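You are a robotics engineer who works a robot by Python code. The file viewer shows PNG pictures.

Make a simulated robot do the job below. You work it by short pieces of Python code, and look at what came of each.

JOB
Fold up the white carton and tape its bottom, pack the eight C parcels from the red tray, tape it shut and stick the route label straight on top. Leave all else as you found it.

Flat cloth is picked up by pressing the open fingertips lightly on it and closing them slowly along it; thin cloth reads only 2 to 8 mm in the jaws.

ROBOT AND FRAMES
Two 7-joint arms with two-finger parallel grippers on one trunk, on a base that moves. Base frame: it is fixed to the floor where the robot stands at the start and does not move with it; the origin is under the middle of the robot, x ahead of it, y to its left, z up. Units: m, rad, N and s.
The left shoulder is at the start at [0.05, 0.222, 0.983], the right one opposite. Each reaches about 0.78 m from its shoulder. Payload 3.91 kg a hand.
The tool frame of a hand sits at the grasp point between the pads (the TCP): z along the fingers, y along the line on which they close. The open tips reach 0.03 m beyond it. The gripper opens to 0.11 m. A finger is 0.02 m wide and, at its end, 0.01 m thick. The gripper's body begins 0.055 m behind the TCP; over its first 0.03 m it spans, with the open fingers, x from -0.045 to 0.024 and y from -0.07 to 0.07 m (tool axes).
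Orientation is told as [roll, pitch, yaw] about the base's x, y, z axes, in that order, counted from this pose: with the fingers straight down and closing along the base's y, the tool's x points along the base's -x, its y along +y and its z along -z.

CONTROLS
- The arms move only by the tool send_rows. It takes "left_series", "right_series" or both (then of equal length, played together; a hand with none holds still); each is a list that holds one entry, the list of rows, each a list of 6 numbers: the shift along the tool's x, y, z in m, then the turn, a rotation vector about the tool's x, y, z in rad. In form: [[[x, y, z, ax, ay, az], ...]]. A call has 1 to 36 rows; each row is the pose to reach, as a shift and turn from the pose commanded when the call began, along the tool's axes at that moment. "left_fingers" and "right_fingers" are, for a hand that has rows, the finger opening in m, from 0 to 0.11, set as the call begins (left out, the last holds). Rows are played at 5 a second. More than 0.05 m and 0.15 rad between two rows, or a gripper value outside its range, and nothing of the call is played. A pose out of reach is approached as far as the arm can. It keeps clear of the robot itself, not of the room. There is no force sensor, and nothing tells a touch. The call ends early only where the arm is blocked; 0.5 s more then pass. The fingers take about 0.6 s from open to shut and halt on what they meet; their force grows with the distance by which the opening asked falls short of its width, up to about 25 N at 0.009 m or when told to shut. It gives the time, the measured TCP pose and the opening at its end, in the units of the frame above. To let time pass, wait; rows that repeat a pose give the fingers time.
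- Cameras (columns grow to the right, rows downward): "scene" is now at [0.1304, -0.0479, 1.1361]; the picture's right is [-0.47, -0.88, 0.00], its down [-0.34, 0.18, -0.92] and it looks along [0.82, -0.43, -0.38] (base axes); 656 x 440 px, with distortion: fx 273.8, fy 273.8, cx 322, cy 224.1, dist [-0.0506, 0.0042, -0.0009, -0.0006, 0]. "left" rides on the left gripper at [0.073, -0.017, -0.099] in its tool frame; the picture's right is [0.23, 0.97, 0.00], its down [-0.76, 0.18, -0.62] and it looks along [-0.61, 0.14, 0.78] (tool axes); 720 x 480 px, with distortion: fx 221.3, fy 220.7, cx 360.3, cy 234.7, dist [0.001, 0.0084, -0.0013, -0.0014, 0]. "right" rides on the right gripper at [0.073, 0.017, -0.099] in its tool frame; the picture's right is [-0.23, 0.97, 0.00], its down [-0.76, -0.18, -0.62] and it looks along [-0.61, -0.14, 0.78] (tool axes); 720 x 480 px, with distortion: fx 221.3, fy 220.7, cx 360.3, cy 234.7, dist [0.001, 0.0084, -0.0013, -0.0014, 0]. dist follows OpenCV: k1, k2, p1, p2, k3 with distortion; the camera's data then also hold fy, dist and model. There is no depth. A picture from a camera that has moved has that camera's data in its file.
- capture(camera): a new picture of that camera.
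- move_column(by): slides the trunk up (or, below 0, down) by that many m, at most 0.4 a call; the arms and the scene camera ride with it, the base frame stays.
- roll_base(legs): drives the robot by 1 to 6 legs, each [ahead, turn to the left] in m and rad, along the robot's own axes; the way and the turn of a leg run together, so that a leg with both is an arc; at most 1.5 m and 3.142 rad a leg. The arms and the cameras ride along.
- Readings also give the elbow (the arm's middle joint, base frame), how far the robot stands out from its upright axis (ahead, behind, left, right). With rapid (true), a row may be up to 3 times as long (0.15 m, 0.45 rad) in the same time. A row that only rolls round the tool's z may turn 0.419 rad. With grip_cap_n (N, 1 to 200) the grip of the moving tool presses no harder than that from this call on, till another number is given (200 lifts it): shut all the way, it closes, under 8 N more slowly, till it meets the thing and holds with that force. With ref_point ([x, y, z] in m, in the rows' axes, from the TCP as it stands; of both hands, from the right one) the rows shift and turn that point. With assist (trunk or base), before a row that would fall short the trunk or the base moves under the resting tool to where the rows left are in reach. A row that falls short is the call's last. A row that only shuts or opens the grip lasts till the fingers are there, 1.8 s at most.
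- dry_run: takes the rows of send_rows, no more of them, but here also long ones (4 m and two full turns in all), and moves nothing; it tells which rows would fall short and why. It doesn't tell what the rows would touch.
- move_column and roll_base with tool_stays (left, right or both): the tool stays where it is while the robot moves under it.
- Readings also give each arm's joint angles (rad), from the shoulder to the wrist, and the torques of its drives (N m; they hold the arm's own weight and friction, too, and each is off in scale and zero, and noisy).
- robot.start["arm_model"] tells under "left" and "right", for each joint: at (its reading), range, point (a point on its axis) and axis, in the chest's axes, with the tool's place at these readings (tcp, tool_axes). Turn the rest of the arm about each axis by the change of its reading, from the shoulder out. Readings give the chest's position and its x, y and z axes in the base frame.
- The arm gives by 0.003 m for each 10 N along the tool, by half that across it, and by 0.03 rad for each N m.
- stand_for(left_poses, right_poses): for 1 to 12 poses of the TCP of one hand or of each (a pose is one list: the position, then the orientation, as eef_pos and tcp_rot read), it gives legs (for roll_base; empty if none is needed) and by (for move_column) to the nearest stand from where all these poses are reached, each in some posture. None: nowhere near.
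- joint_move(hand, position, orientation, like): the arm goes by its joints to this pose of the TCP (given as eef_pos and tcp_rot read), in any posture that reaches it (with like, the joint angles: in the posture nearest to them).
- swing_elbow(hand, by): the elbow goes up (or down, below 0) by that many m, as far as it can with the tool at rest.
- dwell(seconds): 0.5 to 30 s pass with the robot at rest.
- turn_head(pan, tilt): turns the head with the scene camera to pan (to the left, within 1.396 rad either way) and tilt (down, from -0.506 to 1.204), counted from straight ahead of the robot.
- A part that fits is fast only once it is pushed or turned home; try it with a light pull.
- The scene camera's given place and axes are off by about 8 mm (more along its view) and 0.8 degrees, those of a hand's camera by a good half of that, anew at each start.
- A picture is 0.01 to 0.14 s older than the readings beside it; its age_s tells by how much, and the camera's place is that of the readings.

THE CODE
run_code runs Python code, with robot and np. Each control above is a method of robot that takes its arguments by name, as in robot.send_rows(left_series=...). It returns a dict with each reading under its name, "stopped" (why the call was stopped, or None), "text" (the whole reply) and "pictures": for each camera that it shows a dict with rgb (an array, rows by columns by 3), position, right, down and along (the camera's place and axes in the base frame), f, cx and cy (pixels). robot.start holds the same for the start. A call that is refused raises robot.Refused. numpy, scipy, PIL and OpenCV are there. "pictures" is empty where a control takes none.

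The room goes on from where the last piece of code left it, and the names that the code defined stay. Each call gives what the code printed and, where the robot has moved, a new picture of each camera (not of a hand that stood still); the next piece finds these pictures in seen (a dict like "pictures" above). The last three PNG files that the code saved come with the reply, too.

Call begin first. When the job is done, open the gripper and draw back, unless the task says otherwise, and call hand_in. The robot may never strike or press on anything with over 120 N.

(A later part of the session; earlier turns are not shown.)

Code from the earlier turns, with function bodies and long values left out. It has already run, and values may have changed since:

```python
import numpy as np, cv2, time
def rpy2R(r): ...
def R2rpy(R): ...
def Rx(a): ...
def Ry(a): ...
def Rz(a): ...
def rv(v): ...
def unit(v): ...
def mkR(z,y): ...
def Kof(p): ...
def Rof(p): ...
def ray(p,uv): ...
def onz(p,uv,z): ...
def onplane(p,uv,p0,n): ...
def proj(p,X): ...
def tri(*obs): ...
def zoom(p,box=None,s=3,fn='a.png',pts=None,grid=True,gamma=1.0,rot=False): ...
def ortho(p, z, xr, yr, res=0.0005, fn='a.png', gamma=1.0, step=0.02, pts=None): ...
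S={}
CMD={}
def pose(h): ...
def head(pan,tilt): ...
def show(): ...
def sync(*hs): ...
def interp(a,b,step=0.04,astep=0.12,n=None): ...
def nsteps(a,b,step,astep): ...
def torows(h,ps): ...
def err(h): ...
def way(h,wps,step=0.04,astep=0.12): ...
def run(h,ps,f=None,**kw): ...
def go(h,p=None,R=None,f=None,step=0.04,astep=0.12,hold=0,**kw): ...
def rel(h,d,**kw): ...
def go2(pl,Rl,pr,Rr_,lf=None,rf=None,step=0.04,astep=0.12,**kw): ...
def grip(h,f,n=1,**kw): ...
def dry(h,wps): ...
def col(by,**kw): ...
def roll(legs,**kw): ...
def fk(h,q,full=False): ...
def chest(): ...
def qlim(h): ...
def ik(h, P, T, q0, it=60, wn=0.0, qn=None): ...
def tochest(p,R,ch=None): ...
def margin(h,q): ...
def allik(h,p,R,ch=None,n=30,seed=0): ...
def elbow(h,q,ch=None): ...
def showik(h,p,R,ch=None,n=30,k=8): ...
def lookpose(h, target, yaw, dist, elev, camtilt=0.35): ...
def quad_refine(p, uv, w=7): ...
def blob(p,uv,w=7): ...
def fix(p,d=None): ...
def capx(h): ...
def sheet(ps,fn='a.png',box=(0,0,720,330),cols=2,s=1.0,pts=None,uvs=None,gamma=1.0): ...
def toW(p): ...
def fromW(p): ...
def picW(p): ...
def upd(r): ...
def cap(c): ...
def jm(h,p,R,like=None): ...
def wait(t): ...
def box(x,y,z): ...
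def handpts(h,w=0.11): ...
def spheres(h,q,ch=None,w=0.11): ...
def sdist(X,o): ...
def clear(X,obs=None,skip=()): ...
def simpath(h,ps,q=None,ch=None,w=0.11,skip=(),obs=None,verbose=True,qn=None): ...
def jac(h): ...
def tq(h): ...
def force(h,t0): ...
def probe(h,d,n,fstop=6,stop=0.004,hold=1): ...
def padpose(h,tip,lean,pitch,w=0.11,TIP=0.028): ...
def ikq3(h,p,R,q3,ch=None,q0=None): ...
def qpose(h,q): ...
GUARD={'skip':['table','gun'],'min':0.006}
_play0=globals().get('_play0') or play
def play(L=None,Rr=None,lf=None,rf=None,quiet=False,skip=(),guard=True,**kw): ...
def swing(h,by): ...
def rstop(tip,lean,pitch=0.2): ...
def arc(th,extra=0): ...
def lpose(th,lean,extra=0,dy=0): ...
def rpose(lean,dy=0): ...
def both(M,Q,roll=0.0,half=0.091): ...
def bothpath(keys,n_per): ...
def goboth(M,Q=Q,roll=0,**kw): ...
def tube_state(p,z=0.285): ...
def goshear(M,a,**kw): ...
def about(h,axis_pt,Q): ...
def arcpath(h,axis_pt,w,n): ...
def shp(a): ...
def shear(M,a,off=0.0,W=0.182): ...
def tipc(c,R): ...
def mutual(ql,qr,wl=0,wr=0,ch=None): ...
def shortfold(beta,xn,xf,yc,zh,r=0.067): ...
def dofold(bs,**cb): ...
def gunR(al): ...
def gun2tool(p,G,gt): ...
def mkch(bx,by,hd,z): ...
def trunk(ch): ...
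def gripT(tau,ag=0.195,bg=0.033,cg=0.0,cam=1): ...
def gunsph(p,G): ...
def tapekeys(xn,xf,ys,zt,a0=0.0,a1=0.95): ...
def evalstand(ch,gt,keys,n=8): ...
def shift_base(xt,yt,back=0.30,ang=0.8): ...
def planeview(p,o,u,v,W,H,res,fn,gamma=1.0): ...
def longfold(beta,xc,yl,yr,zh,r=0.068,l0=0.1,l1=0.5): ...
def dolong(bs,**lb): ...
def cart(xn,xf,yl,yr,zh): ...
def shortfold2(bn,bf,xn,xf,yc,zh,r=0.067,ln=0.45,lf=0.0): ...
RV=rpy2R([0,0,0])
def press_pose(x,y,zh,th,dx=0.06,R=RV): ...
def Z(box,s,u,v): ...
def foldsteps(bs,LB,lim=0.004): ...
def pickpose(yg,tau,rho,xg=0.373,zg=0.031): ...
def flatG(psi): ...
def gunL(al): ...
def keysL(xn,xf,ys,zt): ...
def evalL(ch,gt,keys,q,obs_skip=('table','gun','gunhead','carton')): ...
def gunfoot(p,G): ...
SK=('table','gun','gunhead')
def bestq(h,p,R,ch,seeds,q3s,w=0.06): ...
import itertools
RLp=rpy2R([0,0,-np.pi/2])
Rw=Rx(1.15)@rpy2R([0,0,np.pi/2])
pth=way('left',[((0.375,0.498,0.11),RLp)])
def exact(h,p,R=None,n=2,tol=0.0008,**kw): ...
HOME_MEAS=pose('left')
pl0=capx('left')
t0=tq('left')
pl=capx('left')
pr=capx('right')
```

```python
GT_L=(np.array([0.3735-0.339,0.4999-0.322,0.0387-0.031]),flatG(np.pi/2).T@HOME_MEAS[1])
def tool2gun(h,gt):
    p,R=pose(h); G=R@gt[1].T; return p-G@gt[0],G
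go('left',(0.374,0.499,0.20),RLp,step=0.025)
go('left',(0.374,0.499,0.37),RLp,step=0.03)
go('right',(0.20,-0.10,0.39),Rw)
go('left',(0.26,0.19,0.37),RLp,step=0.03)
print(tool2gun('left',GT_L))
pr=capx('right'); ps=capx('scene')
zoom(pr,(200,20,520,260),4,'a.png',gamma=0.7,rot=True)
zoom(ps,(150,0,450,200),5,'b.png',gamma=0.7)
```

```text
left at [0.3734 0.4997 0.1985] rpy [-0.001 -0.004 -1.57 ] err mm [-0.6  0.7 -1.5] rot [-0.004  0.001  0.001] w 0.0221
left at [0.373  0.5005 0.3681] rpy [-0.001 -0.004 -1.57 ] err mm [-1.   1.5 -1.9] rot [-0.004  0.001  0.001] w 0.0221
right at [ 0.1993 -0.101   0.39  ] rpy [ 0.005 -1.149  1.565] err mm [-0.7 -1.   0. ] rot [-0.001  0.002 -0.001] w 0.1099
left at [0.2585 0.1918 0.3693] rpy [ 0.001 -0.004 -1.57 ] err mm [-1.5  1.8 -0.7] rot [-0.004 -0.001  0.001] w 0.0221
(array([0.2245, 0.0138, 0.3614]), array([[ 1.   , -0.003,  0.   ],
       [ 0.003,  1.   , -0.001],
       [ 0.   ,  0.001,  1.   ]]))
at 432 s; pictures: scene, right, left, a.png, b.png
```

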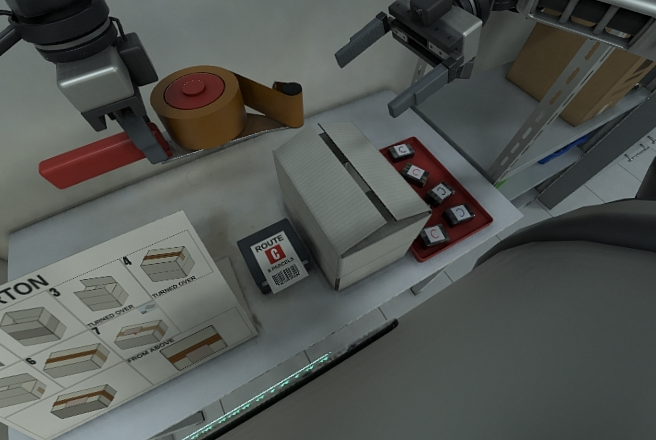

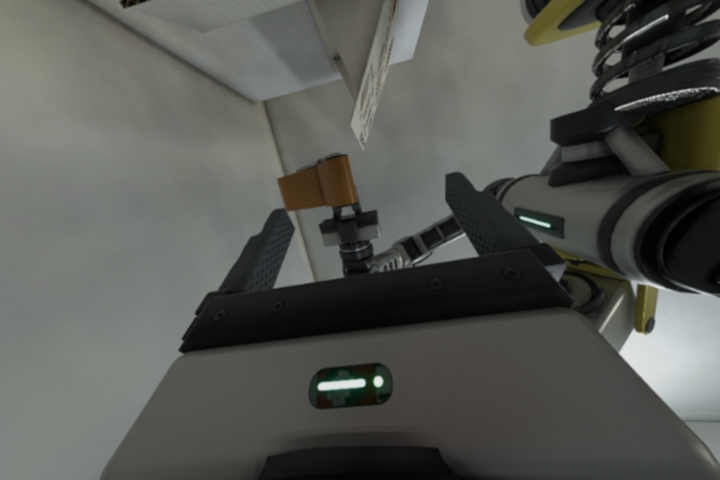

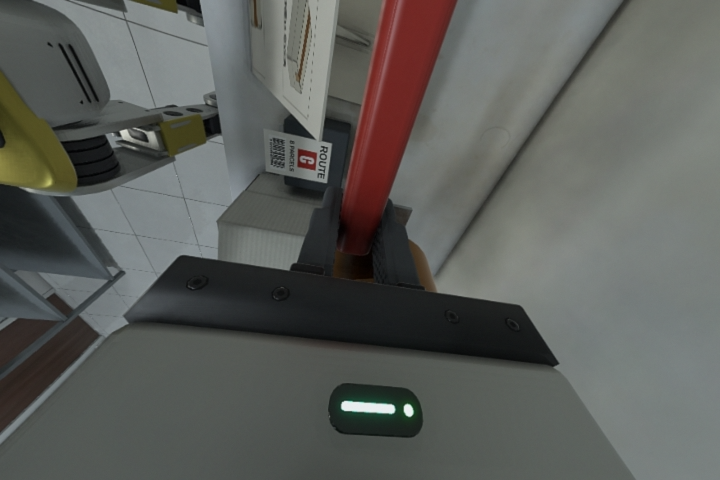

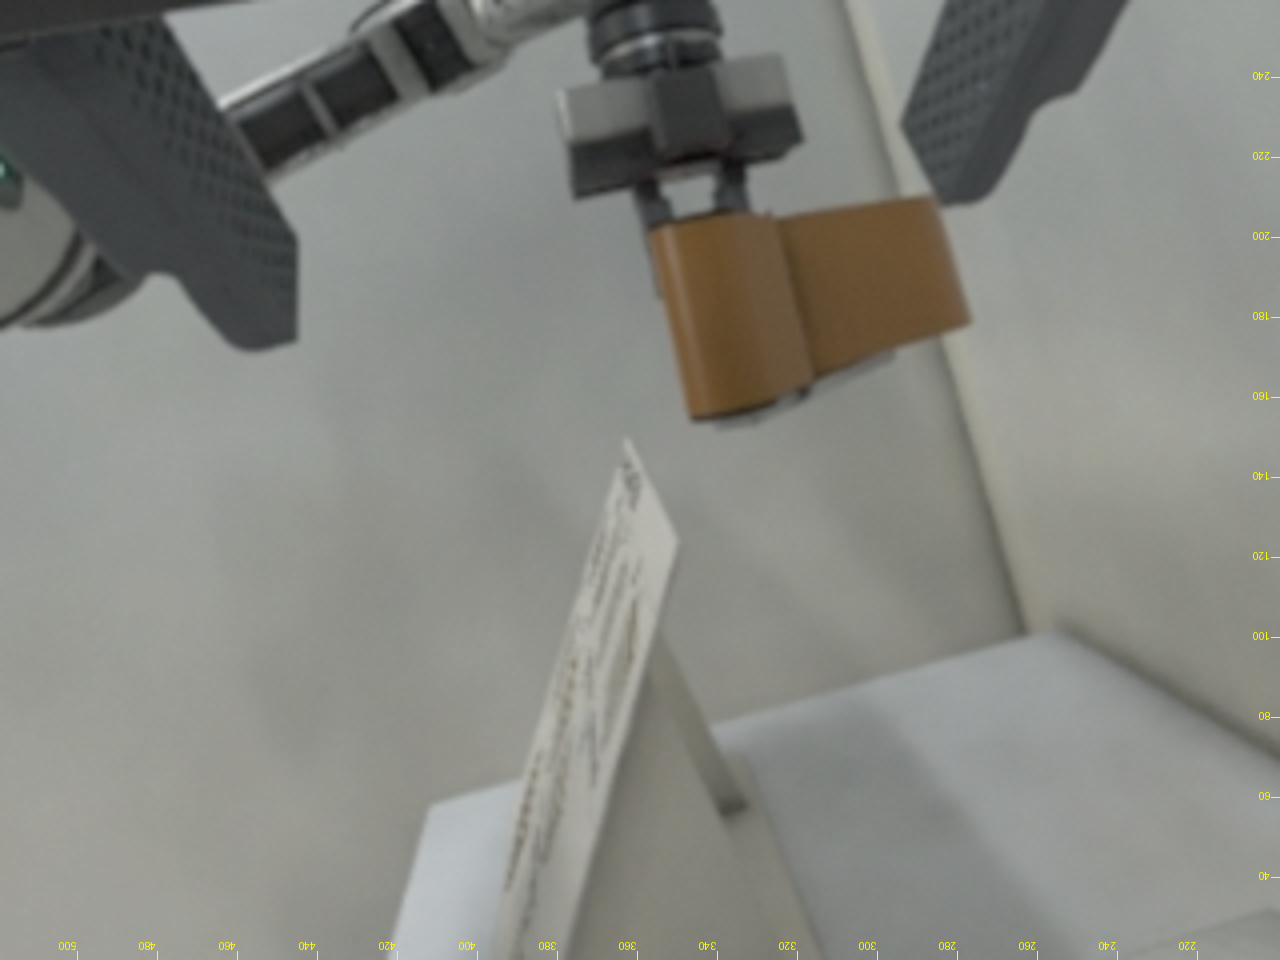

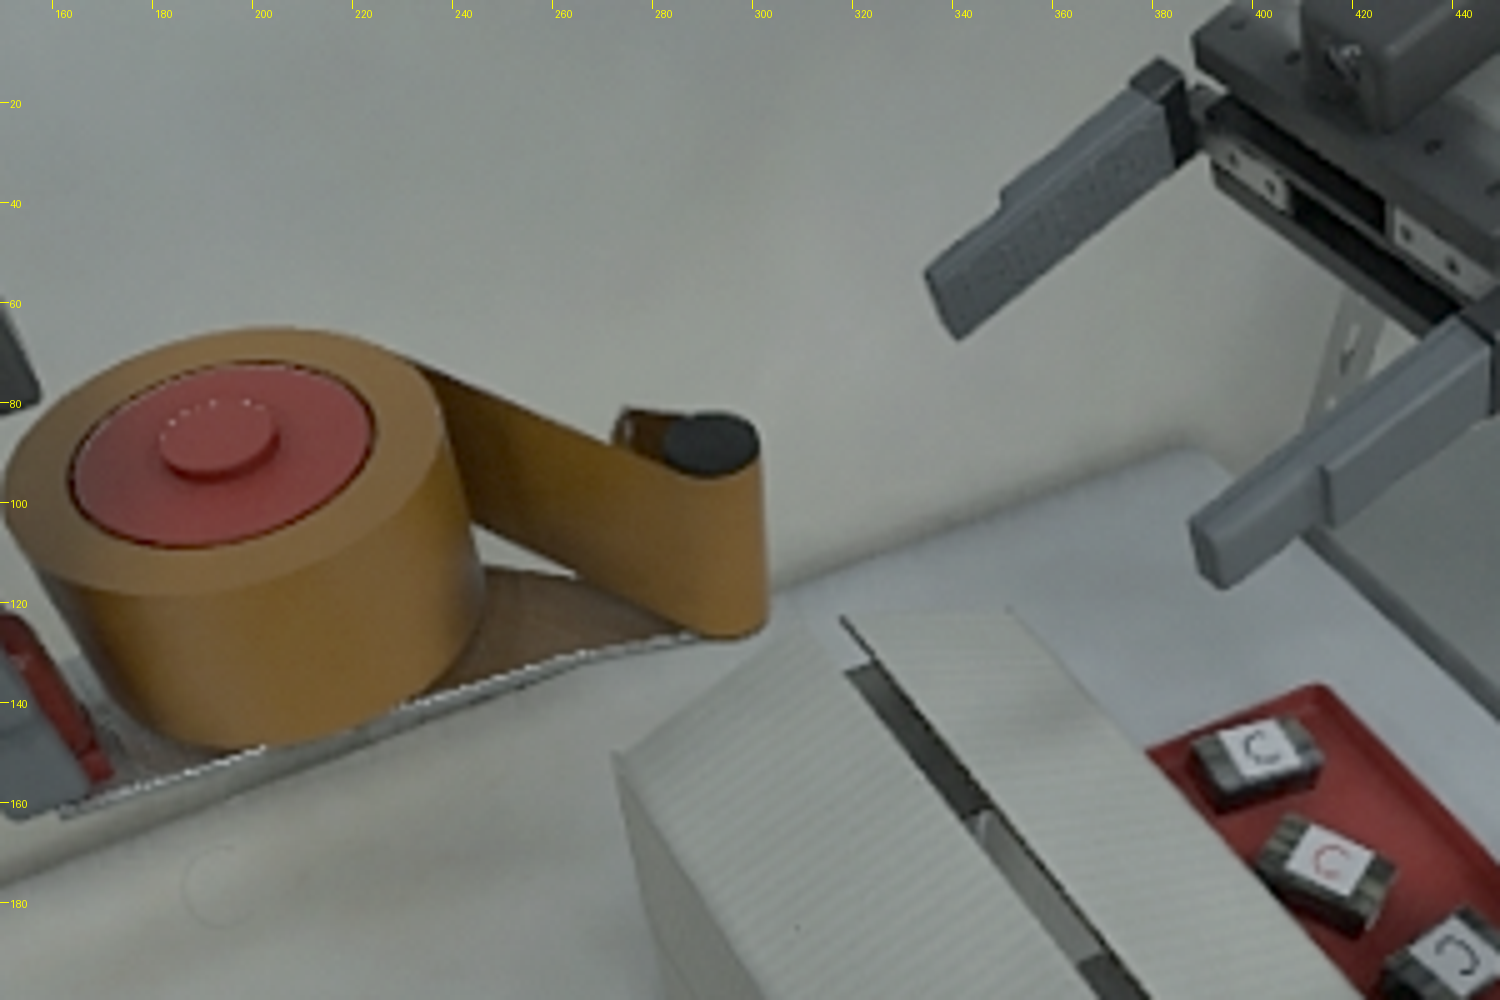

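```python
go('right',(0.22,-0.13,0.42),rpy2R([0,0,0.8]),f=0.0)
Rk=rpy2R([0,0.25,0])
pth=way('right',[((0.31,-0.06,0.42),Rk),((0.29,-0.005,0.40),Rk)])
qs,_,_,_=simpath('right',pth,w=0); print(min(mutual(np.array(S['left_joint angles']),q,0.022,0) for q in qs))
run('right',pth)
pr=capx('right'); org,G=tool2gun('left',GT_L)
print(pr['position'],org)
zoom(pr,(160,0,640,300),3,'a.png',gamma=0.6)
ortho(pr,org[2]+0.025,(0.19,0.35),(-0.02,0.2),0.0002,'b.png',gamma=0.6,step=0.01);
```

```text
right at [ 0.22   -0.1297  0.4211] rpy [ 0.002 -0.004  0.8  ] err mm [0.  0.3 1.1] rot [ 0.004 -0.001  0.   ] w 0.0
right n 9 ikerr 0.000 margin 0.00 clear (0.142, 'carton', 8) q [ 1.69  0.58 -1.44  1.43  1.85 -1.93  0.93]
0.07895119291754252
right at [ 0.2906 -0.0061  0.4007] rpy [ 0.001  0.254 -0.001] err mm [ 0.6 -1.1  0.7] rot [ 0.001  0.004 -0.001] w 0.0
[0.2425 0.0119 0.5218] [0.2244 0.0135 0.361 ]
at 437 s; pictures: scene, right, a.png, b.png
```

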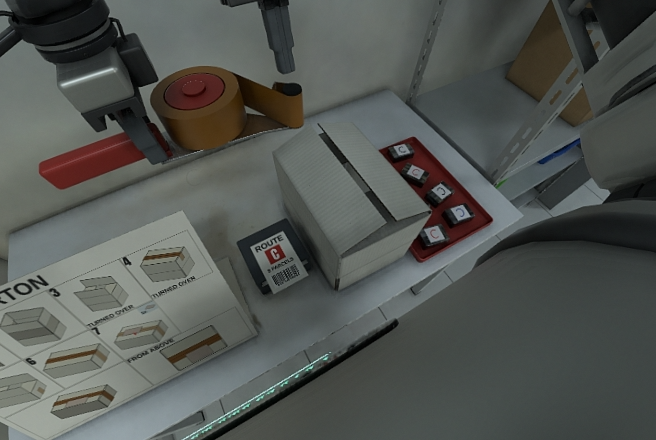

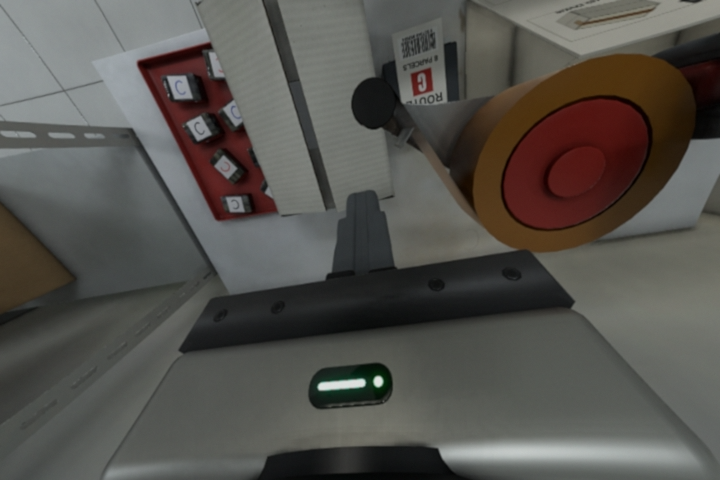

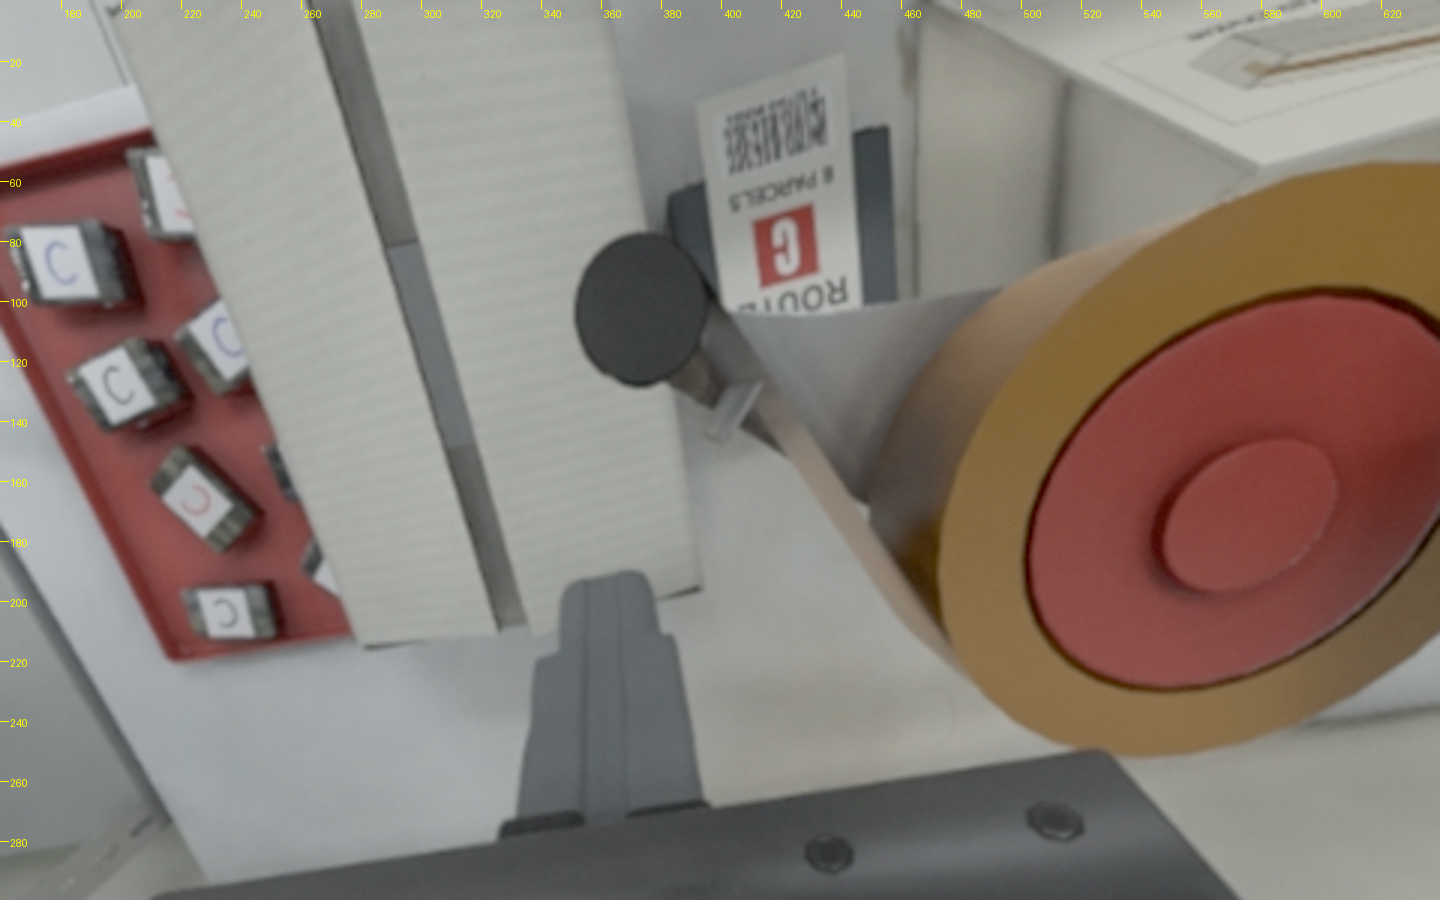

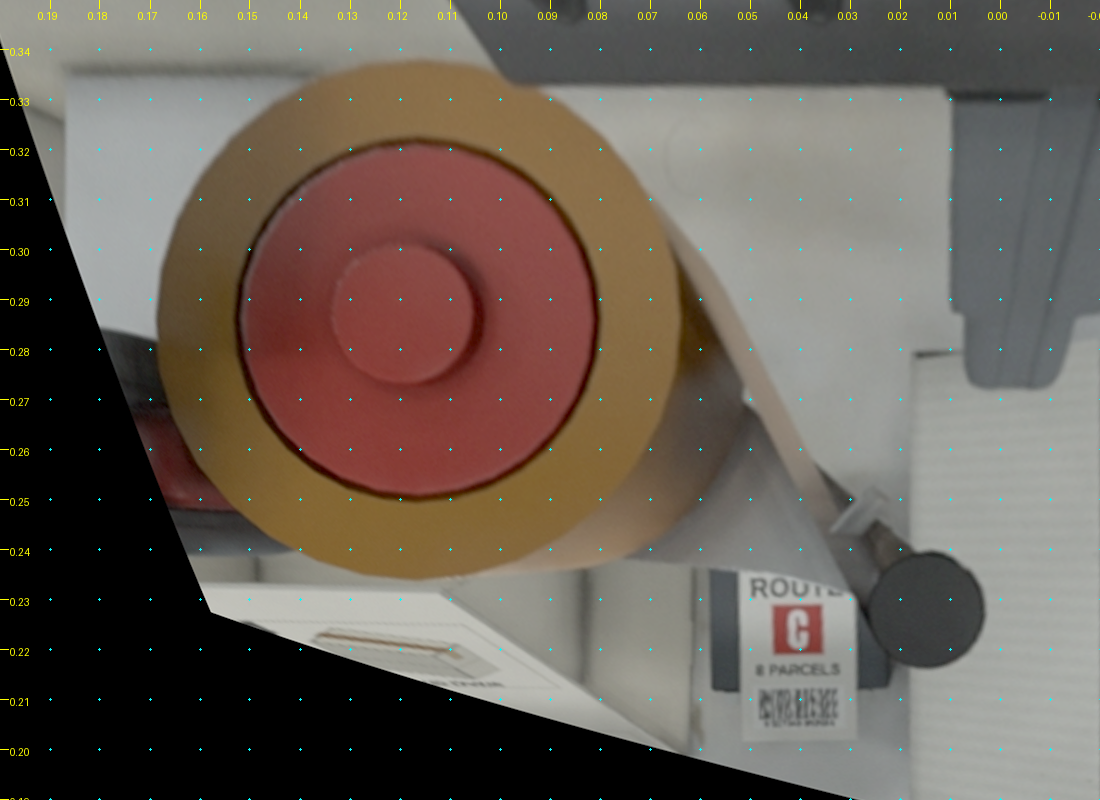

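```python
def keysR(xn,xf,ys,zt):
    A=[((xf+0.012,ys,zt-0.055),0.1),((xf+0.012,ys,zt),0.1),((xf-0.02,ys,zt+0.012),0.1),((xf-0.08,ys,zt+0.012),0.2),((xf-0.13,ys,zt+0.012),0.3)]
    B=[((xf-0.13,ys,zt+0.012),0.3),((xn+0.06,ys,zt+0.012),0.7),((xn,ys,zt+0.012),0.87),((xn-0.012,ys,zt-0.068),0.87),((xn-0.015,ys,zt-0.068),0.55)]
    return A,B
def evalR(ch,gt,keys,q,obs_skip=('table','gun','gunhead','carton')):
    h='right'
    ps_=[gun2tool(p,gunR(al),gt) for p,al in keys]; tr=trunk(ch)
    cg=min(clear(gunsph(np.array(p),gunR(al)),tr)[0] for p,al in keys)
    q,e=ik(h,*tochest(*ps_[0],ch),q); me=e; mm=9; cc=(9,''); prev=ps_[0]; Q=[]; s6=9
    for pp in ps_:
        for x in interp(prev,pp,0.05,0.2):
            q,e=ik(h,*tochest(*x,ch),q); me=max(me,e); mm=min(mm,margin(h,q).min()); s6=min(s6,abs(q[5]))
        X=spheres(h,q,ch,0.025); cc=min(cc,clear(X,skip=obs_skip),clear(X[:-16],tr),clear(X[-8:],tr)); prev=pp; Q.append(q)
    return 'gt %.3f e %.3f m %.2f s6 %.2f c %s'%(cg,me,mm,s6,cc),Q
A,B=keysR(0.068,0.327,-0.067,0.196)
for tau in (0.0,0.25,0.5):
  gt=gripT(tau,ag=0.182,cam=-1)
  for by in (0.164,0.08,0.0):
    s,Q=evalR(mkch(-0.168,by,0,0.485),gt,A,np.array([1.2,0.9,-1.3,1.2,2.6,-1.2,-1.5])); print('A',tau,by,s,np.round(Q[0],2),np.round(Q[-1],2))
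    for bx in (-0.168,-0.27,-0.35):
        s,Q2=evalR(mkch(bx,by,0,0.485),gt,B,Q[-1]); print('   B',bx,s,np.round(Q2[-2],2))
```

```text
A 0.0 0.164 gt 0.201 e 0.000 m 0.00 s6 1.19 c (0.175, 'tray') [ 1.04  0.83 -1.14  0.97  2.86 -1.48 -1.85] [-0.02  1.31 -0.11  1.93  2.86 -1.19 -1.9 ]
   B -0.168 gt 0.062 e 0.000 m 0.00 s6 1.19 c (0.051, 'trunk') [-1.03  0.44  0.63  2.21  2.3  -1.74 -2.62]
   B -0.27 gt 0.066 e 0.000 m 0.00 s6 1.19 c (0.095, 'trunk') [-0.85  0.96  0.34  2.07  2.56 -1.34 -2.73]
   B -0.35 gt 0.111 e 0.000 m 0.08 s6 1.22 c (0.14, 'tray') [-0.37  1.12 -0.05  1.88  2.67 -1.27 -2.72]
A 0.0 0.08 gt 0.181 e 0.000 m 0.00 s6 0.89 c (0.11, 'shelf') [ 1.02  0.77 -1.16  1.17  2.83 -1.23 -1.82] [ 0.49  1.29 -0.7   2.09  2.86 -0.89 -1.92]
   B -0.168 gt -0.020 e 0.026 m 0.00 s6 0.85 c (-0.024, 'trunk') [-1.12  0.58  0.32  2.4   2.19 -1.35 -2.71]
   B -0.27 gt 0.002 e 0.000 m 0.00 s6 0.85 c (0.061, 'trunk') [-0.62  1.28 -0.17  2.24  2.76 -0.88 -3.  ]
   B -0.35 gt 0.082 e 0.000 m 0.07 s6 0.88 c (0.12, 'trunk') [-0.07  1.15 -0.48  2.04  2.68 -0.95 -2.75]
A 0.0 0.0 gt 0.175 e 0.000 m 0.08 s6 0.61 c (0.046, 'shelf') [ 1.02  0.65 -1.18  1.24  2.78 -1.04 -1.78] [ 0.84  1.13 -1.08  2.17  2.78 -0.61 -1.85]
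   B -0.168 gt -0.100 e 0.078 m 0.00 s6 0.44 c (-0.029, 'trunk') [ 0.54  1.36 -1.49  2.51  2.86 -0.44 -3.  ]
   B -0.27 gt 0.002 e 0.000 m 0.00 s6 0.46 c (0.023, 'trunk') [ 0.07  1.2  -0.95  2.33  2.72 -0.55 -2.98]
   B -0.35 gt 0.082 e 0.000 m 0.14 s6 0.59 c (0.103, 'trunk') [ 0.31  1.06 -0.95  2.12  2.66 -0.66 -2.75]
A 0.25 0.164 gt 0.201 e 0.000 m 0.00 s6 1.03 c (0.172, 'shelf') [ 1.14  0.91 -1.23  1.12  2.68 -1.35 -1.74] [ 2.05  1.6  -2.21  2.03  2.86 -1.03 -1.9 ]
   B -0.168 gt 0.062 e 0.000 m 0.00 s6 1.03 c (0.051, 'trunk') [ 1.67  2.5  -2.44  2.33  2.43 -1.29 -2.92]
   B -0.27 gt 0.066 e 0.005 m 0.00 s6 0.96 c (0.099, 'trunk') [ 1.99  2.19 -2.57  2.23  2.52 -1.08 -2.74]
   B -0.35 gt 0.111 e 0.000 m 0.00 s6 0.95 c (0.16, 'trunk') [-0.68  1.09  0.27  2.06  2.51 -1.04 -2.59]
A 0.25 0.08 gt 0.181 e 0.000 m 0.14 s6 0.75 c (0.102, 'shelf') [ 1.14  0.83 -1.25  1.29  2.63 -1.12 -1.65] [ 1.03  1.42 -1.17  2.19  2.72 -0.75 -1.72]
   B -0.168 gt -0.020 e 0.058 m 0.00 s6 0.61 c (-0.012, 'trunk') [ 1.53  2.28 -2.57  2.51  2.44 -0.91 -3.  ]
   B -0.27 gt 0.002 e 0.015 m 0.00 s6 0.59 c (0.047, 'trunk') [-0.94  0.99  0.23  2.41  2.3  -0.78 -2.59]
   B -0.35 gt 0.082 e 0.000 m 0.00 s6 0.57 c (0.105, 'trunk') [-0.27  1.3  -0.35  2.23  2.68 -0.61 -2.75]
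A 0.25 0.0 gt 0.175 e 0.000 m 0.25 s6 0.50 c (0.035, 'shelf') [ 1.16  0.71 -1.29  1.36  2.57 -0.94 -1.56] [ 1.17  1.19 -1.31  2.27  2.43 -0.5  -1.41]
   B -0.168 gt -0.100 e 0.103 m 0.00 s6 0.27 c (-0.024, 'trunk') [ 0.55  1.37 -1.53  2.51  2.86 -0.27 -3.  ]
   B -0.27 gt 0.002 e 0.040 m 0.00 s6 0.19 c (0.006, 'trunk') [ 0.03  1.29 -0.97  2.5   2.67 -0.19 -2.97]
   B -0.35 gt 0.082 e 0.000 m 0.08 s6 0.26 c (0.085, 'trunk') [ 0.35  1.18 -1.04  2.3   2.47 -0.3  -2.56]
A 0.5 0.164 gt 0.201 e 0.000 m 0.28 s6 0.97 c (0.17, 'shelf') [ 1.27  0.96 -1.32  1.24  2.47 -1.26 -1.58] [ 1.25  1.62 -1.28  2.13  2.58 -0.97 -1.6 ]
   B -0.168 gt 0.062 e 0.026 m 0.00 s6 0.82 c (0.051, 'trunk') [ 1.45  2.57 -2.36  2.46  2.43 -1.03 -3.  ]
   B -0.27 gt 0.066 e 0.003 m 0.00 s6 0.67 c (0.104, 'trunk') [ 1.44  2.08 -2.24  2.4   2.74 -0.69 -3.  ]
   B -0.35 gt 0.111 e 0.000 m 0.00 s6 0.59 c (0.144, 'trunk') [ 1.58  1.8  -2.23  2.25  2.86 -0.59 -2.92]
A 0.5 0.08 gt 0.181 e 0.000 m 0.23 s6 0.74 c (0.1, 'shelf') [ 1.29  0.86 -1.37  1.38  2.42 -1.06 -1.44] [ 1.33  1.44 -1.34  2.28  2.34 -0.74 -1.28]
   B -0.168 gt -0.020 e 0.088 m 0.00 s6 0.52 c (0.007, 'trunk') [ 1.53  2.57 -2.57  2.51  2.29 -0.95 -2.98]
   B -0.27 gt 0.002 e 0.054 m 0.00 s6 0.30 c (0.046, 'trunk') [ 1.66  1.87 -2.57  2.51  2.71 -0.35 -3.  ]
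   B -0.35 gt 0.082 e 0.003 m 0.00 s6 0.21 c (0.09, 'trunk') [-0.43  1.49 -0.29  2.41  2.86 -0.22 -2.92]
A 0.5 0.0 gt 0.175 e 0.000 m 0.18 s6 0.53 c (0.028, 'shelf') [ 1.33  0.72 -1.43  1.43  2.35 -0.9  -1.31] [ 1.52  1.18 -1.54  2.34  2.   -0.53 -0.85]
   B -0.168 gt -0.100 e 0.142 m 0.00 s6 0.09 c (-0.054, 'trunk') [-1.15  0.86 -0.33  2.51  1.99 -0.3  -3.  ]
   B -0.27 gt 0.002 e 0.079 m 0.00 s6 0.00 c (0.005, 'trunk') [ 0.03  1.26 -1.05  2.51  2.63  0.06 -3.  ]
   B -0.35 gt 0.082 e 0.020 m 0.00 s6 0.18 c (0.069, 'trunk') [ 0.5   1.23 -1.23  2.47  0.48 -0.18 -0.56]
at 437 s; pictures: none, as the robot has not moved
```

```python
qA=np.array([1.27,0.96,-1.32,1.24,2.47-np.pi,1.26,-1.58+np.pi])
for zt,cz in ((0.196,0.485),(0.104,0.45)):
  A,B=keysR(0.068,0.327,-0.067,zt)
  for tau in (0.35,0.5):
    gt=gripT(tau,ag=0.184,cam=-1); by=0.164
    s,Q=evalR(mkch(-0.168,by,0,cz),gt,A,qA); print('A',zt,tau,by,s,np.round(Q[0],2),np.round(Q[-1],2))
    for bx in (-0.27,-0.32,-0.37):
        s,Q2=evalR(mkch(bx,by,0,cz),gt,B,Q[-1]); print('   B',bx,s,np.round(Q2[0],2),np.round(Q2[-2],2))
for (gx,gy),psi in itertools.product(((0.355,0.22),(0.365,0.24),(0.36,0.20)),(np.radians(220),np.radians(235),np.radians(250))):
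    G=flatG(psi); org=np.array([gx,gy,0.031])-G@np.array([0.033,0.18,0])
    cf=clear(gunfoot(org,G),skip=SK); ch=mkch(-0.168,0.162,0,0.488)
    l=bestq('left',*gun2tool(org,G,GT_L),ch,[np.array([1.32,-0.02,-2.27,0.76,1.93,-0.92,1.7])],(-2.2,))
    r=bestq('right',*gun2tool(org,G,gripT(0.45,0.184,cg=0.004,cam=-1)),mkch(-0.168,0.162,0,0.47),[np.array([1.36,0.02,-2.19,1.06,-1.56,0.49,0.2])],(-1.8,))
    print(gx,gy,round(np.degrees(psi)),'foot',cf,'\n   L',l[1:],'\n   R',r[1:])
```

```text
A 0.196 0.35 0.164 gt 0.201 e 0.000 m 0.44 s6 0.99 c (0.171, 'shelf') [ 1.2   0.94 -1.27  1.17 -0.54  1.31  1.47] [ 1.11  1.61 -1.22  2.08 -0.37  0.99  1.34]
   B -0.27 gt 0.066 e 0.000 m 0.08 s6 0.79 c (0.099, 'trunk') [ 1.15  1.26 -1.15  1.68 -0.51  1.12  1.46] [ 0.92  1.88 -1.86  2.3  -0.01  0.8  -0.24]
   B -0.32 gt 0.090 e 0.000 m 0.18 s6 0.77 c (0.137, 'trunk') [ 1.2   1.1  -1.14  1.45 -0.57  1.21  1.47] [ 0.75  1.76 -1.58  2.21  0.06  0.77 -0.16]
   B -0.37 gt 0.127 e 0.000 m 0.32 s6 0.76 c (0.166, 'trunk') [ 1.27  0.92 -1.15  1.16 -0.61  1.31  1.44] [ 0.61  1.63 -1.31  2.1   0.02  0.76 -0.01]
A 0.196 0.5 0.164 gt 0.201 e 0.000 m 0.38 s6 0.97 c (0.17, 'shelf') [ 1.27  0.96 -1.32  1.25 -0.67  1.26  1.57] [ 1.25  1.63 -1.27  2.13 -0.56  0.97  1.55]
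   B -0.27 gt 0.066 e 0.004 m 0.00 s6 0.64 c (0.102, 'trunk') [ 1.27  1.29 -1.22  1.75 -0.67  1.08  1.61] [ 1.23  2.03 -2.1   2.4  -0.23  0.65 -0.04]
   B -0.32 gt 0.090 e 0.000 m 0.08 s6 0.59 c (0.127, 'trunk') [ 1.3   1.12 -1.21  1.52 -0.7   1.16  1.59] [ 1.08  1.85 -1.87  2.32 -0.06  0.59 -0.05]
   B -0.37 gt 0.127 e 0.000 m 0.21 s6 0.56 c (0.155, 'trunk') [ 1.35  0.95 -1.22  1.25 -0.73  1.26  1.54] [ 0.89  1.7  -1.58  2.21 -0.01  0.56  0.02]
A 0.104 0.35 0.164 gt 0.201 e 0.000 m 0.48 s6 0.94 c (0.127, 'tray') [ 1.11  0.88 -1.28  1.08 -0.53  1.3   1.34] [ 0.94  1.57 -1.25  2.03 -0.36  0.94  1.15]
   B -0.27 gt 0.066 e 0.000 m 0.18 s6 0.76 c (0.095, 'tray') [ 1.02  1.24 -1.16  1.65 -0.51  1.08  1.32] [ 0.63  1.69 -1.75  2.15  0.17  0.79 -0.52]
   B -0.32 gt 0.090 e 0.000 m 0.28 s6 0.76 c (0.095, 'tray') [ 1.08  1.07 -1.15  1.41 -0.56  1.17  1.34] [ 0.47  1.6  -1.44  2.07  0.14  0.77 -0.35]
   B -0.37 gt 0.127 e 0.000 m 0.40 s6 0.76 c (0.095, 'tray') [ 1.16  0.89 -1.15  1.12 -0.61  1.29  1.32] [ 0.36  1.5  -1.17  1.96  0.02  0.77 -0.13]
A 0.104 0.5 0.164 gt 0.201 e 0.000 m 0.40 s6 0.87 c (0.147, 'tray') [ 1.17  0.92 -1.33  1.17 -0.66  1.23  1.45] [ 1.08  1.6  -1.32  2.11 -0.56  0.87  1.36]
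   B -0.27 gt 0.066 e 0.000 m 0.08 s6 0.58 c (0.102, 'trunk') [ 1.13  1.27 -1.24  1.72 -0.66  1.01  1.47] [ 1.06  1.79 -2.15  2.25  0.12  0.62 -0.5 ]
   B -0.32 gt 0.090 e 0.000 m 0.17 s6 0.56 c (0.115, 'tray') [ 1.17  1.11 -1.22  1.5  -0.7   1.1   1.47] [ 0.8   1.67 -1.78  2.18  0.21  0.59 -0.43]
   B -0.37 gt 0.127 e 0.000 m 0.29 s6 0.56 c (0.115, 'tray') [ 1.23  0.93 -1.22  1.22 -0.72  1.21  1.43] [ 0.58  1.57 -1.43  2.07  0.13  0.57 -0.24]
0.355 0.22 220 foot (0.013, 'disp') 
   L (np.float64(0.0), (0.013, 'card'), np.float64(0.36), array([ 1.28, -0.02, -2.21,  0.71,  1.87, -0.95,  1.42])) 
   R (np.float64(0.0), (0.015, 'carton'), np.float64(0.43), array([ 1.15,  0.03, -1.87,  0.99, -2.04,  0.69,  0.54]))
0.355 0.22 235 foot (0.033, 'disp') 
   L (np.float64(0.0), (0.013, 'card'), np.float64(0.35), array([ 1.28, -0.02, -2.21,  0.71,  1.88, -0.95,  1.68])) 
   R (np.float64(0.0), (0.009, 'carton'), np.float64(0.44), array([ 1.15,  0.04, -1.86,  0.93, -1.78,  0.64,  0.06]))
0.355 0.22 250 foot (0.033, 'cardleg') 
   L (np.float64(0.0), (0.013, 'card'), np.float64(0.35), array([ 1.29, -0.02, -2.22,  0.71,  1.88, -0.94,  1.94])) 
   R (np.float64(0.0), (0.006, 'carton'), np.float64(0.43), array([ 1.14,  0.02, -1.82,  0.82, -1.52,  0.68, -0.47]))
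0.365 0.24 220 foot (0.023, 'disp') 
   L (np.float64(0.0), (0.017, 'card'), np.float64(0.36), array([ 1.28,  0.01, -2.2 ,  0.67,  1.9 , -0.95,  1.35])) 
   R (np.float64(0.0), (0.022, 'cardleg'), np.float64(0.34), array([ 1.14, -0.06, -1.87,  0.85, -1.96,  0.68,  0.46]))
0.365 0.24 235 foot (0.043, 'disp') 
   L (np.float64(0.0), (0.017, 'card'), np.float64(0.36), array([ 1.28,  0.01, -2.21,  0.67,  1.9 , -0.95,  1.61])) 
   R (np.float64(0.0), (0.021, 'carton'), np.float64(0.35), array([ 1.14, -0.06, -1.85,  0.78, -1.71,  0.65, -0.04]))
0.365 0.24 250 foot (0.043, 'cardleg') 
   L (np.float64(0.0), (0.017, 'card'), np.float64(0.35), array([ 1.28,  0.01, -2.21,  0.68,  1.91, -0.95,  1.88])) 
   R (np.float64(0.0), (0.02, 'carton'), np.float64(0.31), array([ 1.12, -0.09, -1.8 ,  0.64, -1.45,  0.71, -0.57]))
0.36 0.2 220 foot (0.018, 'disp') 
   L (np.float64(0.0), (0.01, 'card'), np.float64(0.3), array([ 1.24, -0.1 , -2.2 ,  0.56,  1.91, -0.98,  1.37])) 
   R (np.float64(0.0), (0.004, 'carton'), np.float64(0.49), array([ 1.15,  0.09, -1.87,  1.02, -2.03,  0.68,  0.52]))
0.36 0.2 235 foot (0.038, 'disp') 
   L (np.float64(0.0), (0.01, 'card'), np.float64(0.3), array([ 1.25, -0.1 , -2.21,  0.57,  1.91, -0.98,  1.63])) 
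   R (np.float64(0.0), (-0.001, 'carton'), np.float64(0.5), array([ 1.16,  0.09, -1.86,  0.96, -1.76,  0.63,  0.02]))
0.36 0.2 250 foot (0.038, 'cardleg') 
   L (np.float64(0.0), (0.01, 'card'), np.float64(0.3), array([ 1.25, -0.1 , -2.21,  0.57,  1.91, -0.98,  1.9 ])) 
   R (np.float64(0.0), (-0.004, 'carton'), np.float64(0.48), array([ 1.14,  0.07, -1.81,  0.85, -1.5 ,  0.68, -0.51]))
at 437 s; pictures: none, as the robot has not moved
```

```python
go('right',(0.30,-0.08,0.43),RV)
go('right',(0.22,-0.22,0.36),Rx(0.3)@rpy2R([0,0,0.8]))
PSI_S=np.radians(-135); GS=flatG(PSI_S); ORG_S=np.array([0.365,0.245,0.031])-GS@np.array([0.033,0.18,0])
pS,RS=gun2tool(ORG_S,GS,GT_L); print(pS,R2rpy(RS))
wps=[((0.34,0.26,0.37),RLp)]+[((0.35,0.26,0.36),Rz(-a)@RLp) for a in (1.0,2.0,3.0)]+[((pS[0],pS[1],0.33),RS)]
pth=way('left',wps,0.04,0.12)
simpath('left',pth,w=0.022)
run('left',pth)
show()
```

```text
right at [ 0.2994 -0.0809  0.4293] rpy [ 0.007  0.006 -0.005] err mm [-0.6 -0.9 -0.7] rot [ 0.007  0.006 -0.005] w 0.0
right at [ 0.2197 -0.2204  0.3603] rpy [ 0.219 -0.213  0.779] err mm [-0.3 -0.4  0.3] rot [0.004 0.005 0.003] w 0.0
[0.3654 0.2475 0.0387] [ 0.001  -0.005   0.7832]
left n 38 ikerr 0.259 margin 0.00 clear (0.023, 'card', 35) q [ 2.36 -0.14 -2.57  1.98  1.22 -0.37 -3.  ]
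SHORT: ['left hand out of reach, approached as far as the arm can: row 25 (row 25: joint 7 at its end (1 is at the shoulder); short by 0.0 m and 0.07 rad)']
left at [0.3502 0.2598 0.3597] rpy [0.005 0.009 2.35 ] err mm [0. 0. 0.] rot [0. 0. 0.] w 0.0221
left [0.3502 0.2598 0.3597] [0.005 0.009 2.35 ] w 0.0221 q [1.709, 0.398, -1.59, 1.325, 1.689, -1.625, -3.004] elb [0.1594 0.4815 0.5276]
right [ 0.2193 -0.22    0.3603] [ 0.216 -0.213  0.775] w 0.0 q [1.791, 1.428, -1.651, 1.763, 1.915, -1.597, -0.436] elb [-0.0557 -0.3529  0.4999]
base [-0.1688  0.1652  0.    ] chest [-0.168   0.1627  0.4912] travel [-0.483, 0.0] t 445.8
at 446 s; pictures: scene, right, left
```

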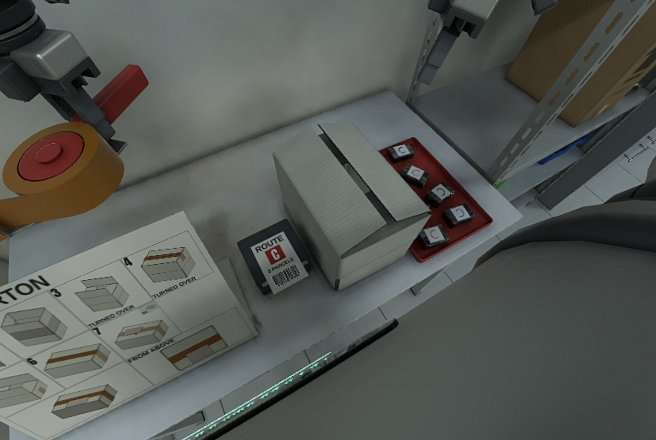

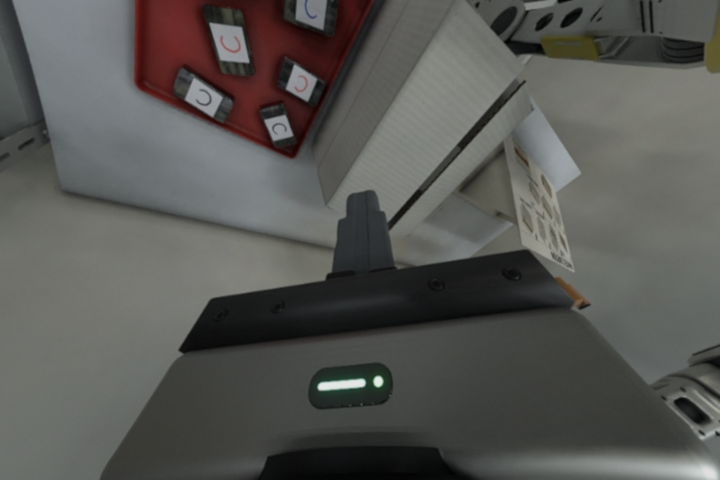

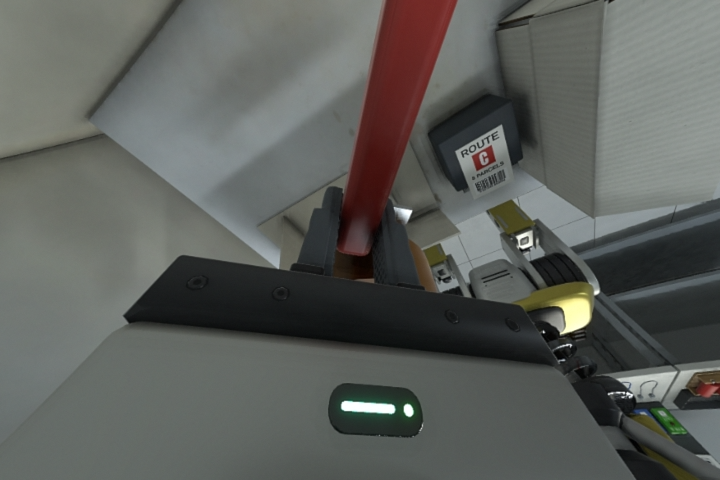

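```python
def play(L=None,Rr=None,lf=None,rf=None,quiet=False,skip=(),guard=True,**kw):
    if guard:
        for h,ps,f in(('left',L,lf),('right',Rr,rf)):
            if ps is None: continue
            w=max(S[h+'_width'],f or 0)
            qs,me,mm,worst=simpath(h,ps,w=w,skip=list(skip)+GUARD['skip'],verbose=False)
            if worst[0]<GUARD['min'] or me>GUARD.get('ik',0.012): raise RuntimeError('guard %s %s ikerr %.3f'%(h,worst,me))
    ok=_play0(L,Rr,lf,rf,quiet=quiet,**kw)
    for h,ps in(('left',L),('right',Rr)):
        if ps is None: continue
        c=clear(spheres(h,S[h+'_joint angles'],w=S[h+'_width']),skip=list(skip)+GUARD['skip'])
        if c[0]<0.02 and not quiet: print('  near:',h,c)
    return ok
wps=[((0.35,0.26,0.34),rpy2R([0,0,a])) for a in (3.0,3.9,4.71)]
run('left',way('left',wps,0.04,0.12))
swing('left',0.08)
wps=[((0.36,0.25,0.33),rpy2R([0,0,a])) for a in (-0.7,0.1)]+[((pS[0],pS[1],0.32),RS)]
run('left',way('left',wps,0.04,0.12))
show()
```

```text
left at [0.3486 0.2615 0.3379] rpy [-0.004  0.006 -1.584] err mm [-1.4  1.5 -2.1] rot [ 0.006  0.004 -0.011] w 0.0221
left q [2.051, 0.271, -2.222, 1.332, 2.173, -1.25, -0.78] elb [0.1464 0.4474 0.6103] (0.072, 'card')
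left at [0.3634 0.2489 0.3193] rpy [ 0.006 -0.008  0.779] err mm [-2.   1.4 -0.7] rot [ 0.006  0.001 -0.004] w 0.0221
left [0.3634 0.2489 0.3193] [ 0.006 -0.008  0.779] w 0.0221 q [1.955, 0.227, -2.168, 1.232, 2.11, -1.267, 1.583] elb [0.1614 0.4341 0.5871]
right [ 0.2193 -0.2205  0.3597] [ 0.215 -0.214  0.772] w 0.0 q [1.899, 1.424, -1.759, 1.761, 1.929, -1.593, -0.44] elb [-0.0559 -0.3516  0.5045]
base [-0.1688  0.1652  0.    ] chest [-0.1688  0.1618  0.4874] travel [-0.483, 0.0] t 456.4
at 456 s; pictures: scene, left
```

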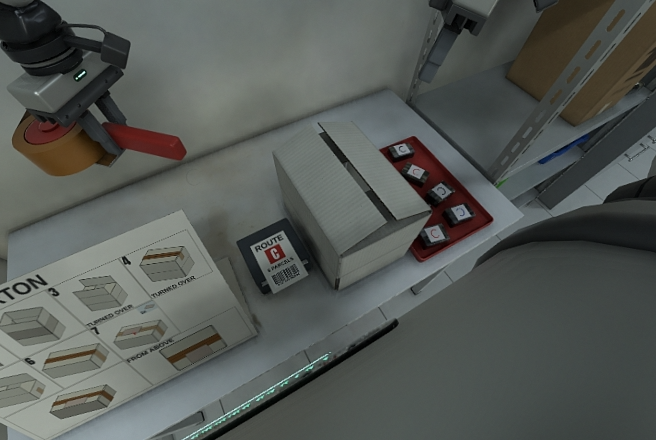

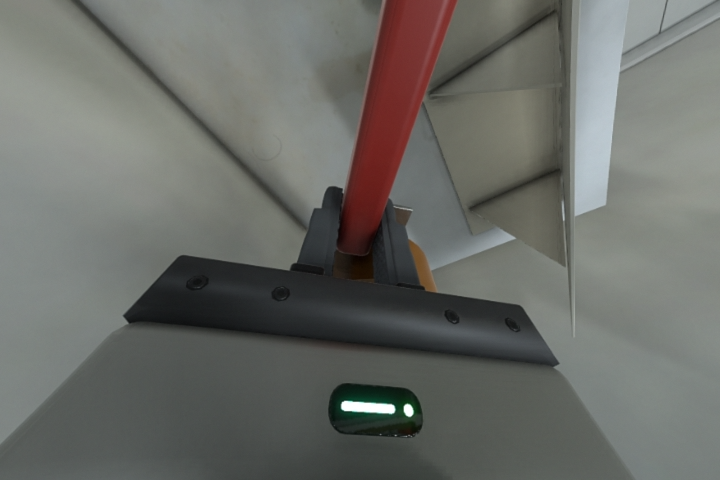

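```python
go('left',(pS[0],pS[1],0.20),RS,step=0.03); swing('left',0.08)
go('left',(pS[0],pS[1],0.11),RS,step=0.03); swing('left',0.08)
go('left',(pS[0]+0.001,pS[1],0.055),RS,step=0.02)
show()
ps=capx('scene'); zoom(ps,(60,100,340,320),4,'a.png',gamma=0.7)
```

```text
left at [0.3632 0.2501 0.1993] rpy [ 0.006 -0.008  0.777] err mm [-2.2  2.6 -0.7] rot [ 0.006  0.001 -0.006] w 0.0221
left q [1.84, 0.08, -2.48, 1.18, 2.279, -0.944, 1.506] elb [0.1718 0.3962 0.5509] (0.069, 'cardleg')
left at [0.3645 0.2511 0.1088] rpy [ 0.005 -0.007  0.777] err mm [-0.9  3.6 -1.2] rot [ 0.004  0.001 -0.006] w 0.0221
left q [1.573, 0.04, -2.463, 0.976, 2.171, -0.878, 1.489] elb [0.1803 0.3803 0.4751] (0.024, 'gunhead')
left at [0.3657 0.251  0.0552] rpy [ 0.005 -0.005  0.777] err mm [-0.7  3.5  0.2] rot [ 0.003  0.003 -0.006] w 0.0221
left [0.3657 0.251  0.0552] [ 0.005 -0.005  0.777] w 0.0221 q [1.349, 0.035, -2.293, 0.763, 1.976, -0.922, 1.45] elb [0.1697 0.3795 0.4119]
right [ 0.2189 -0.2199  0.3593] [ 0.217 -0.214  0.775] w 0.0 q [1.834, 1.428, -1.7, 1.763, 1.918, -1.592, -0.44] elb [-0.0579 -0.3549  0.5033]
base [-0.1688  0.1652  0.    ] chest [-0.1678  0.1633  0.491 ] travel [-0.483, 0.0] t 461.7
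at 462 s; pictures: scene, left, a.png
```

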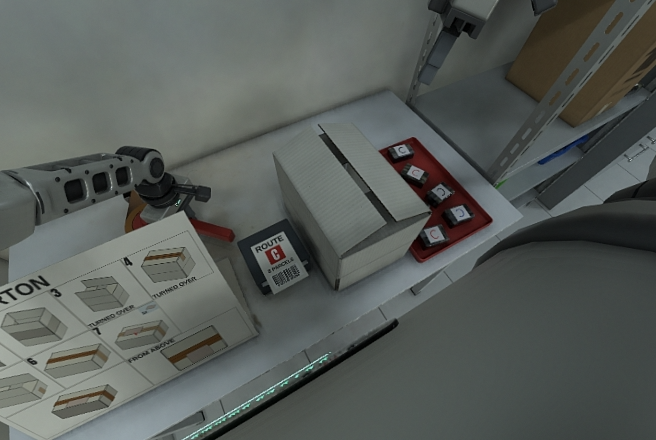

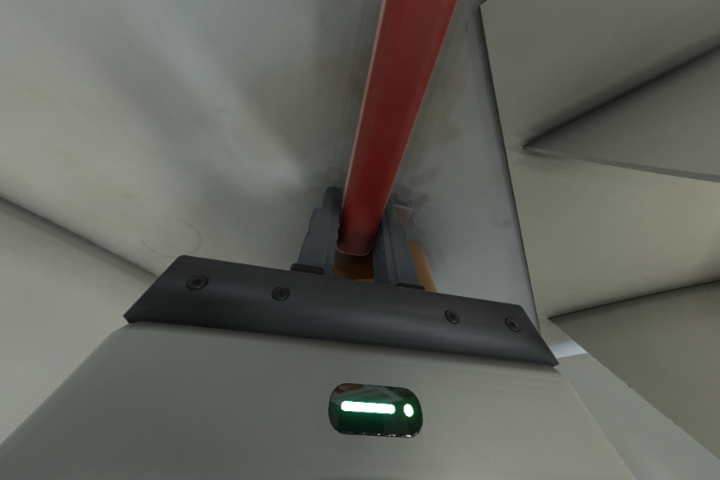

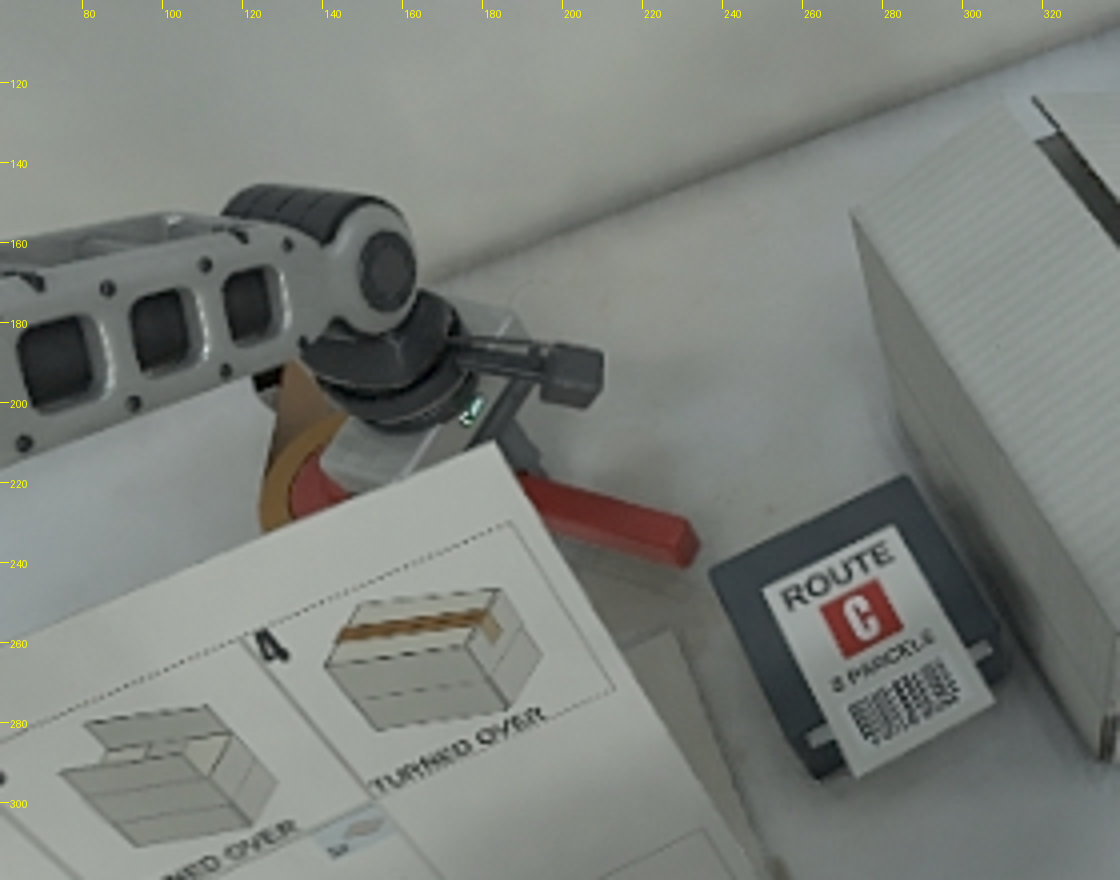

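```python
t0=tq('left')
go('left',(pS[0]+0.001,pS[1],0.0375),RS,step=0.006,hold=1)
print(force('left',t0))
ORG1,G1=tool2gun('left',GT_L); print(ORG1,G1)
STAGE_CMD=(CMD['left'][0].copy(),CMD['left'][1].copy())
grip('left',0.06,n=4)
rel('left',(0,0,0.08),step=0.02)
go('left',(0.35,0.25,0.25),None)
pl=capx('left')
ortho(pl,0.046,(0.26,0.54),(0.14,0.42),0.0003,'a.png',gamma=0.8,pts=[ORG1,ORG1+G1@[0.033,0.16,0],ORG1+G1@[0.033,0.29,0],ORG1+G1@[0.059,0.103,0]]);
```

```text
left at [0.3656 0.2508 0.0379] rpy [ 0.004 -0.008  0.776] err mm [-0.8  3.3  0.4] rot [ 0.004 -0.    -0.007] w 0.0221
  near: left (0.016, 'card')
[ 0.358  -0.0743  2.3111]
[0.5165 0.3512 0.0306] [[-0.702  -0.7122 -0.    ]
 [ 0.7122 -0.702  -0.0042]
 [ 0.003  -0.003   1.    ]]
left at [0.3656 0.2514 0.0377] rpy [ 0.008 -0.007  0.779] err mm [-0.8  3.9  0.2] rot [ 0.006  0.004 -0.004] w 0.0599
  near: left (0.015, 'card')
left at [0.3637 0.2523 0.1167] rpy [ 0.008 -0.007  0.779] err mm [-2.7  4.8 -0.8] rot [ 0.006  0.004 -0.004] w 0.0599
left at [0.35   0.2522 0.2485] rpy [ 0.007 -0.007  0.779] err mm [ 0.   2.2 -1.5] rot [ 0.006  0.003 -0.004] w 0.0599
at 467 s; pictures: scene, left, a.png
```

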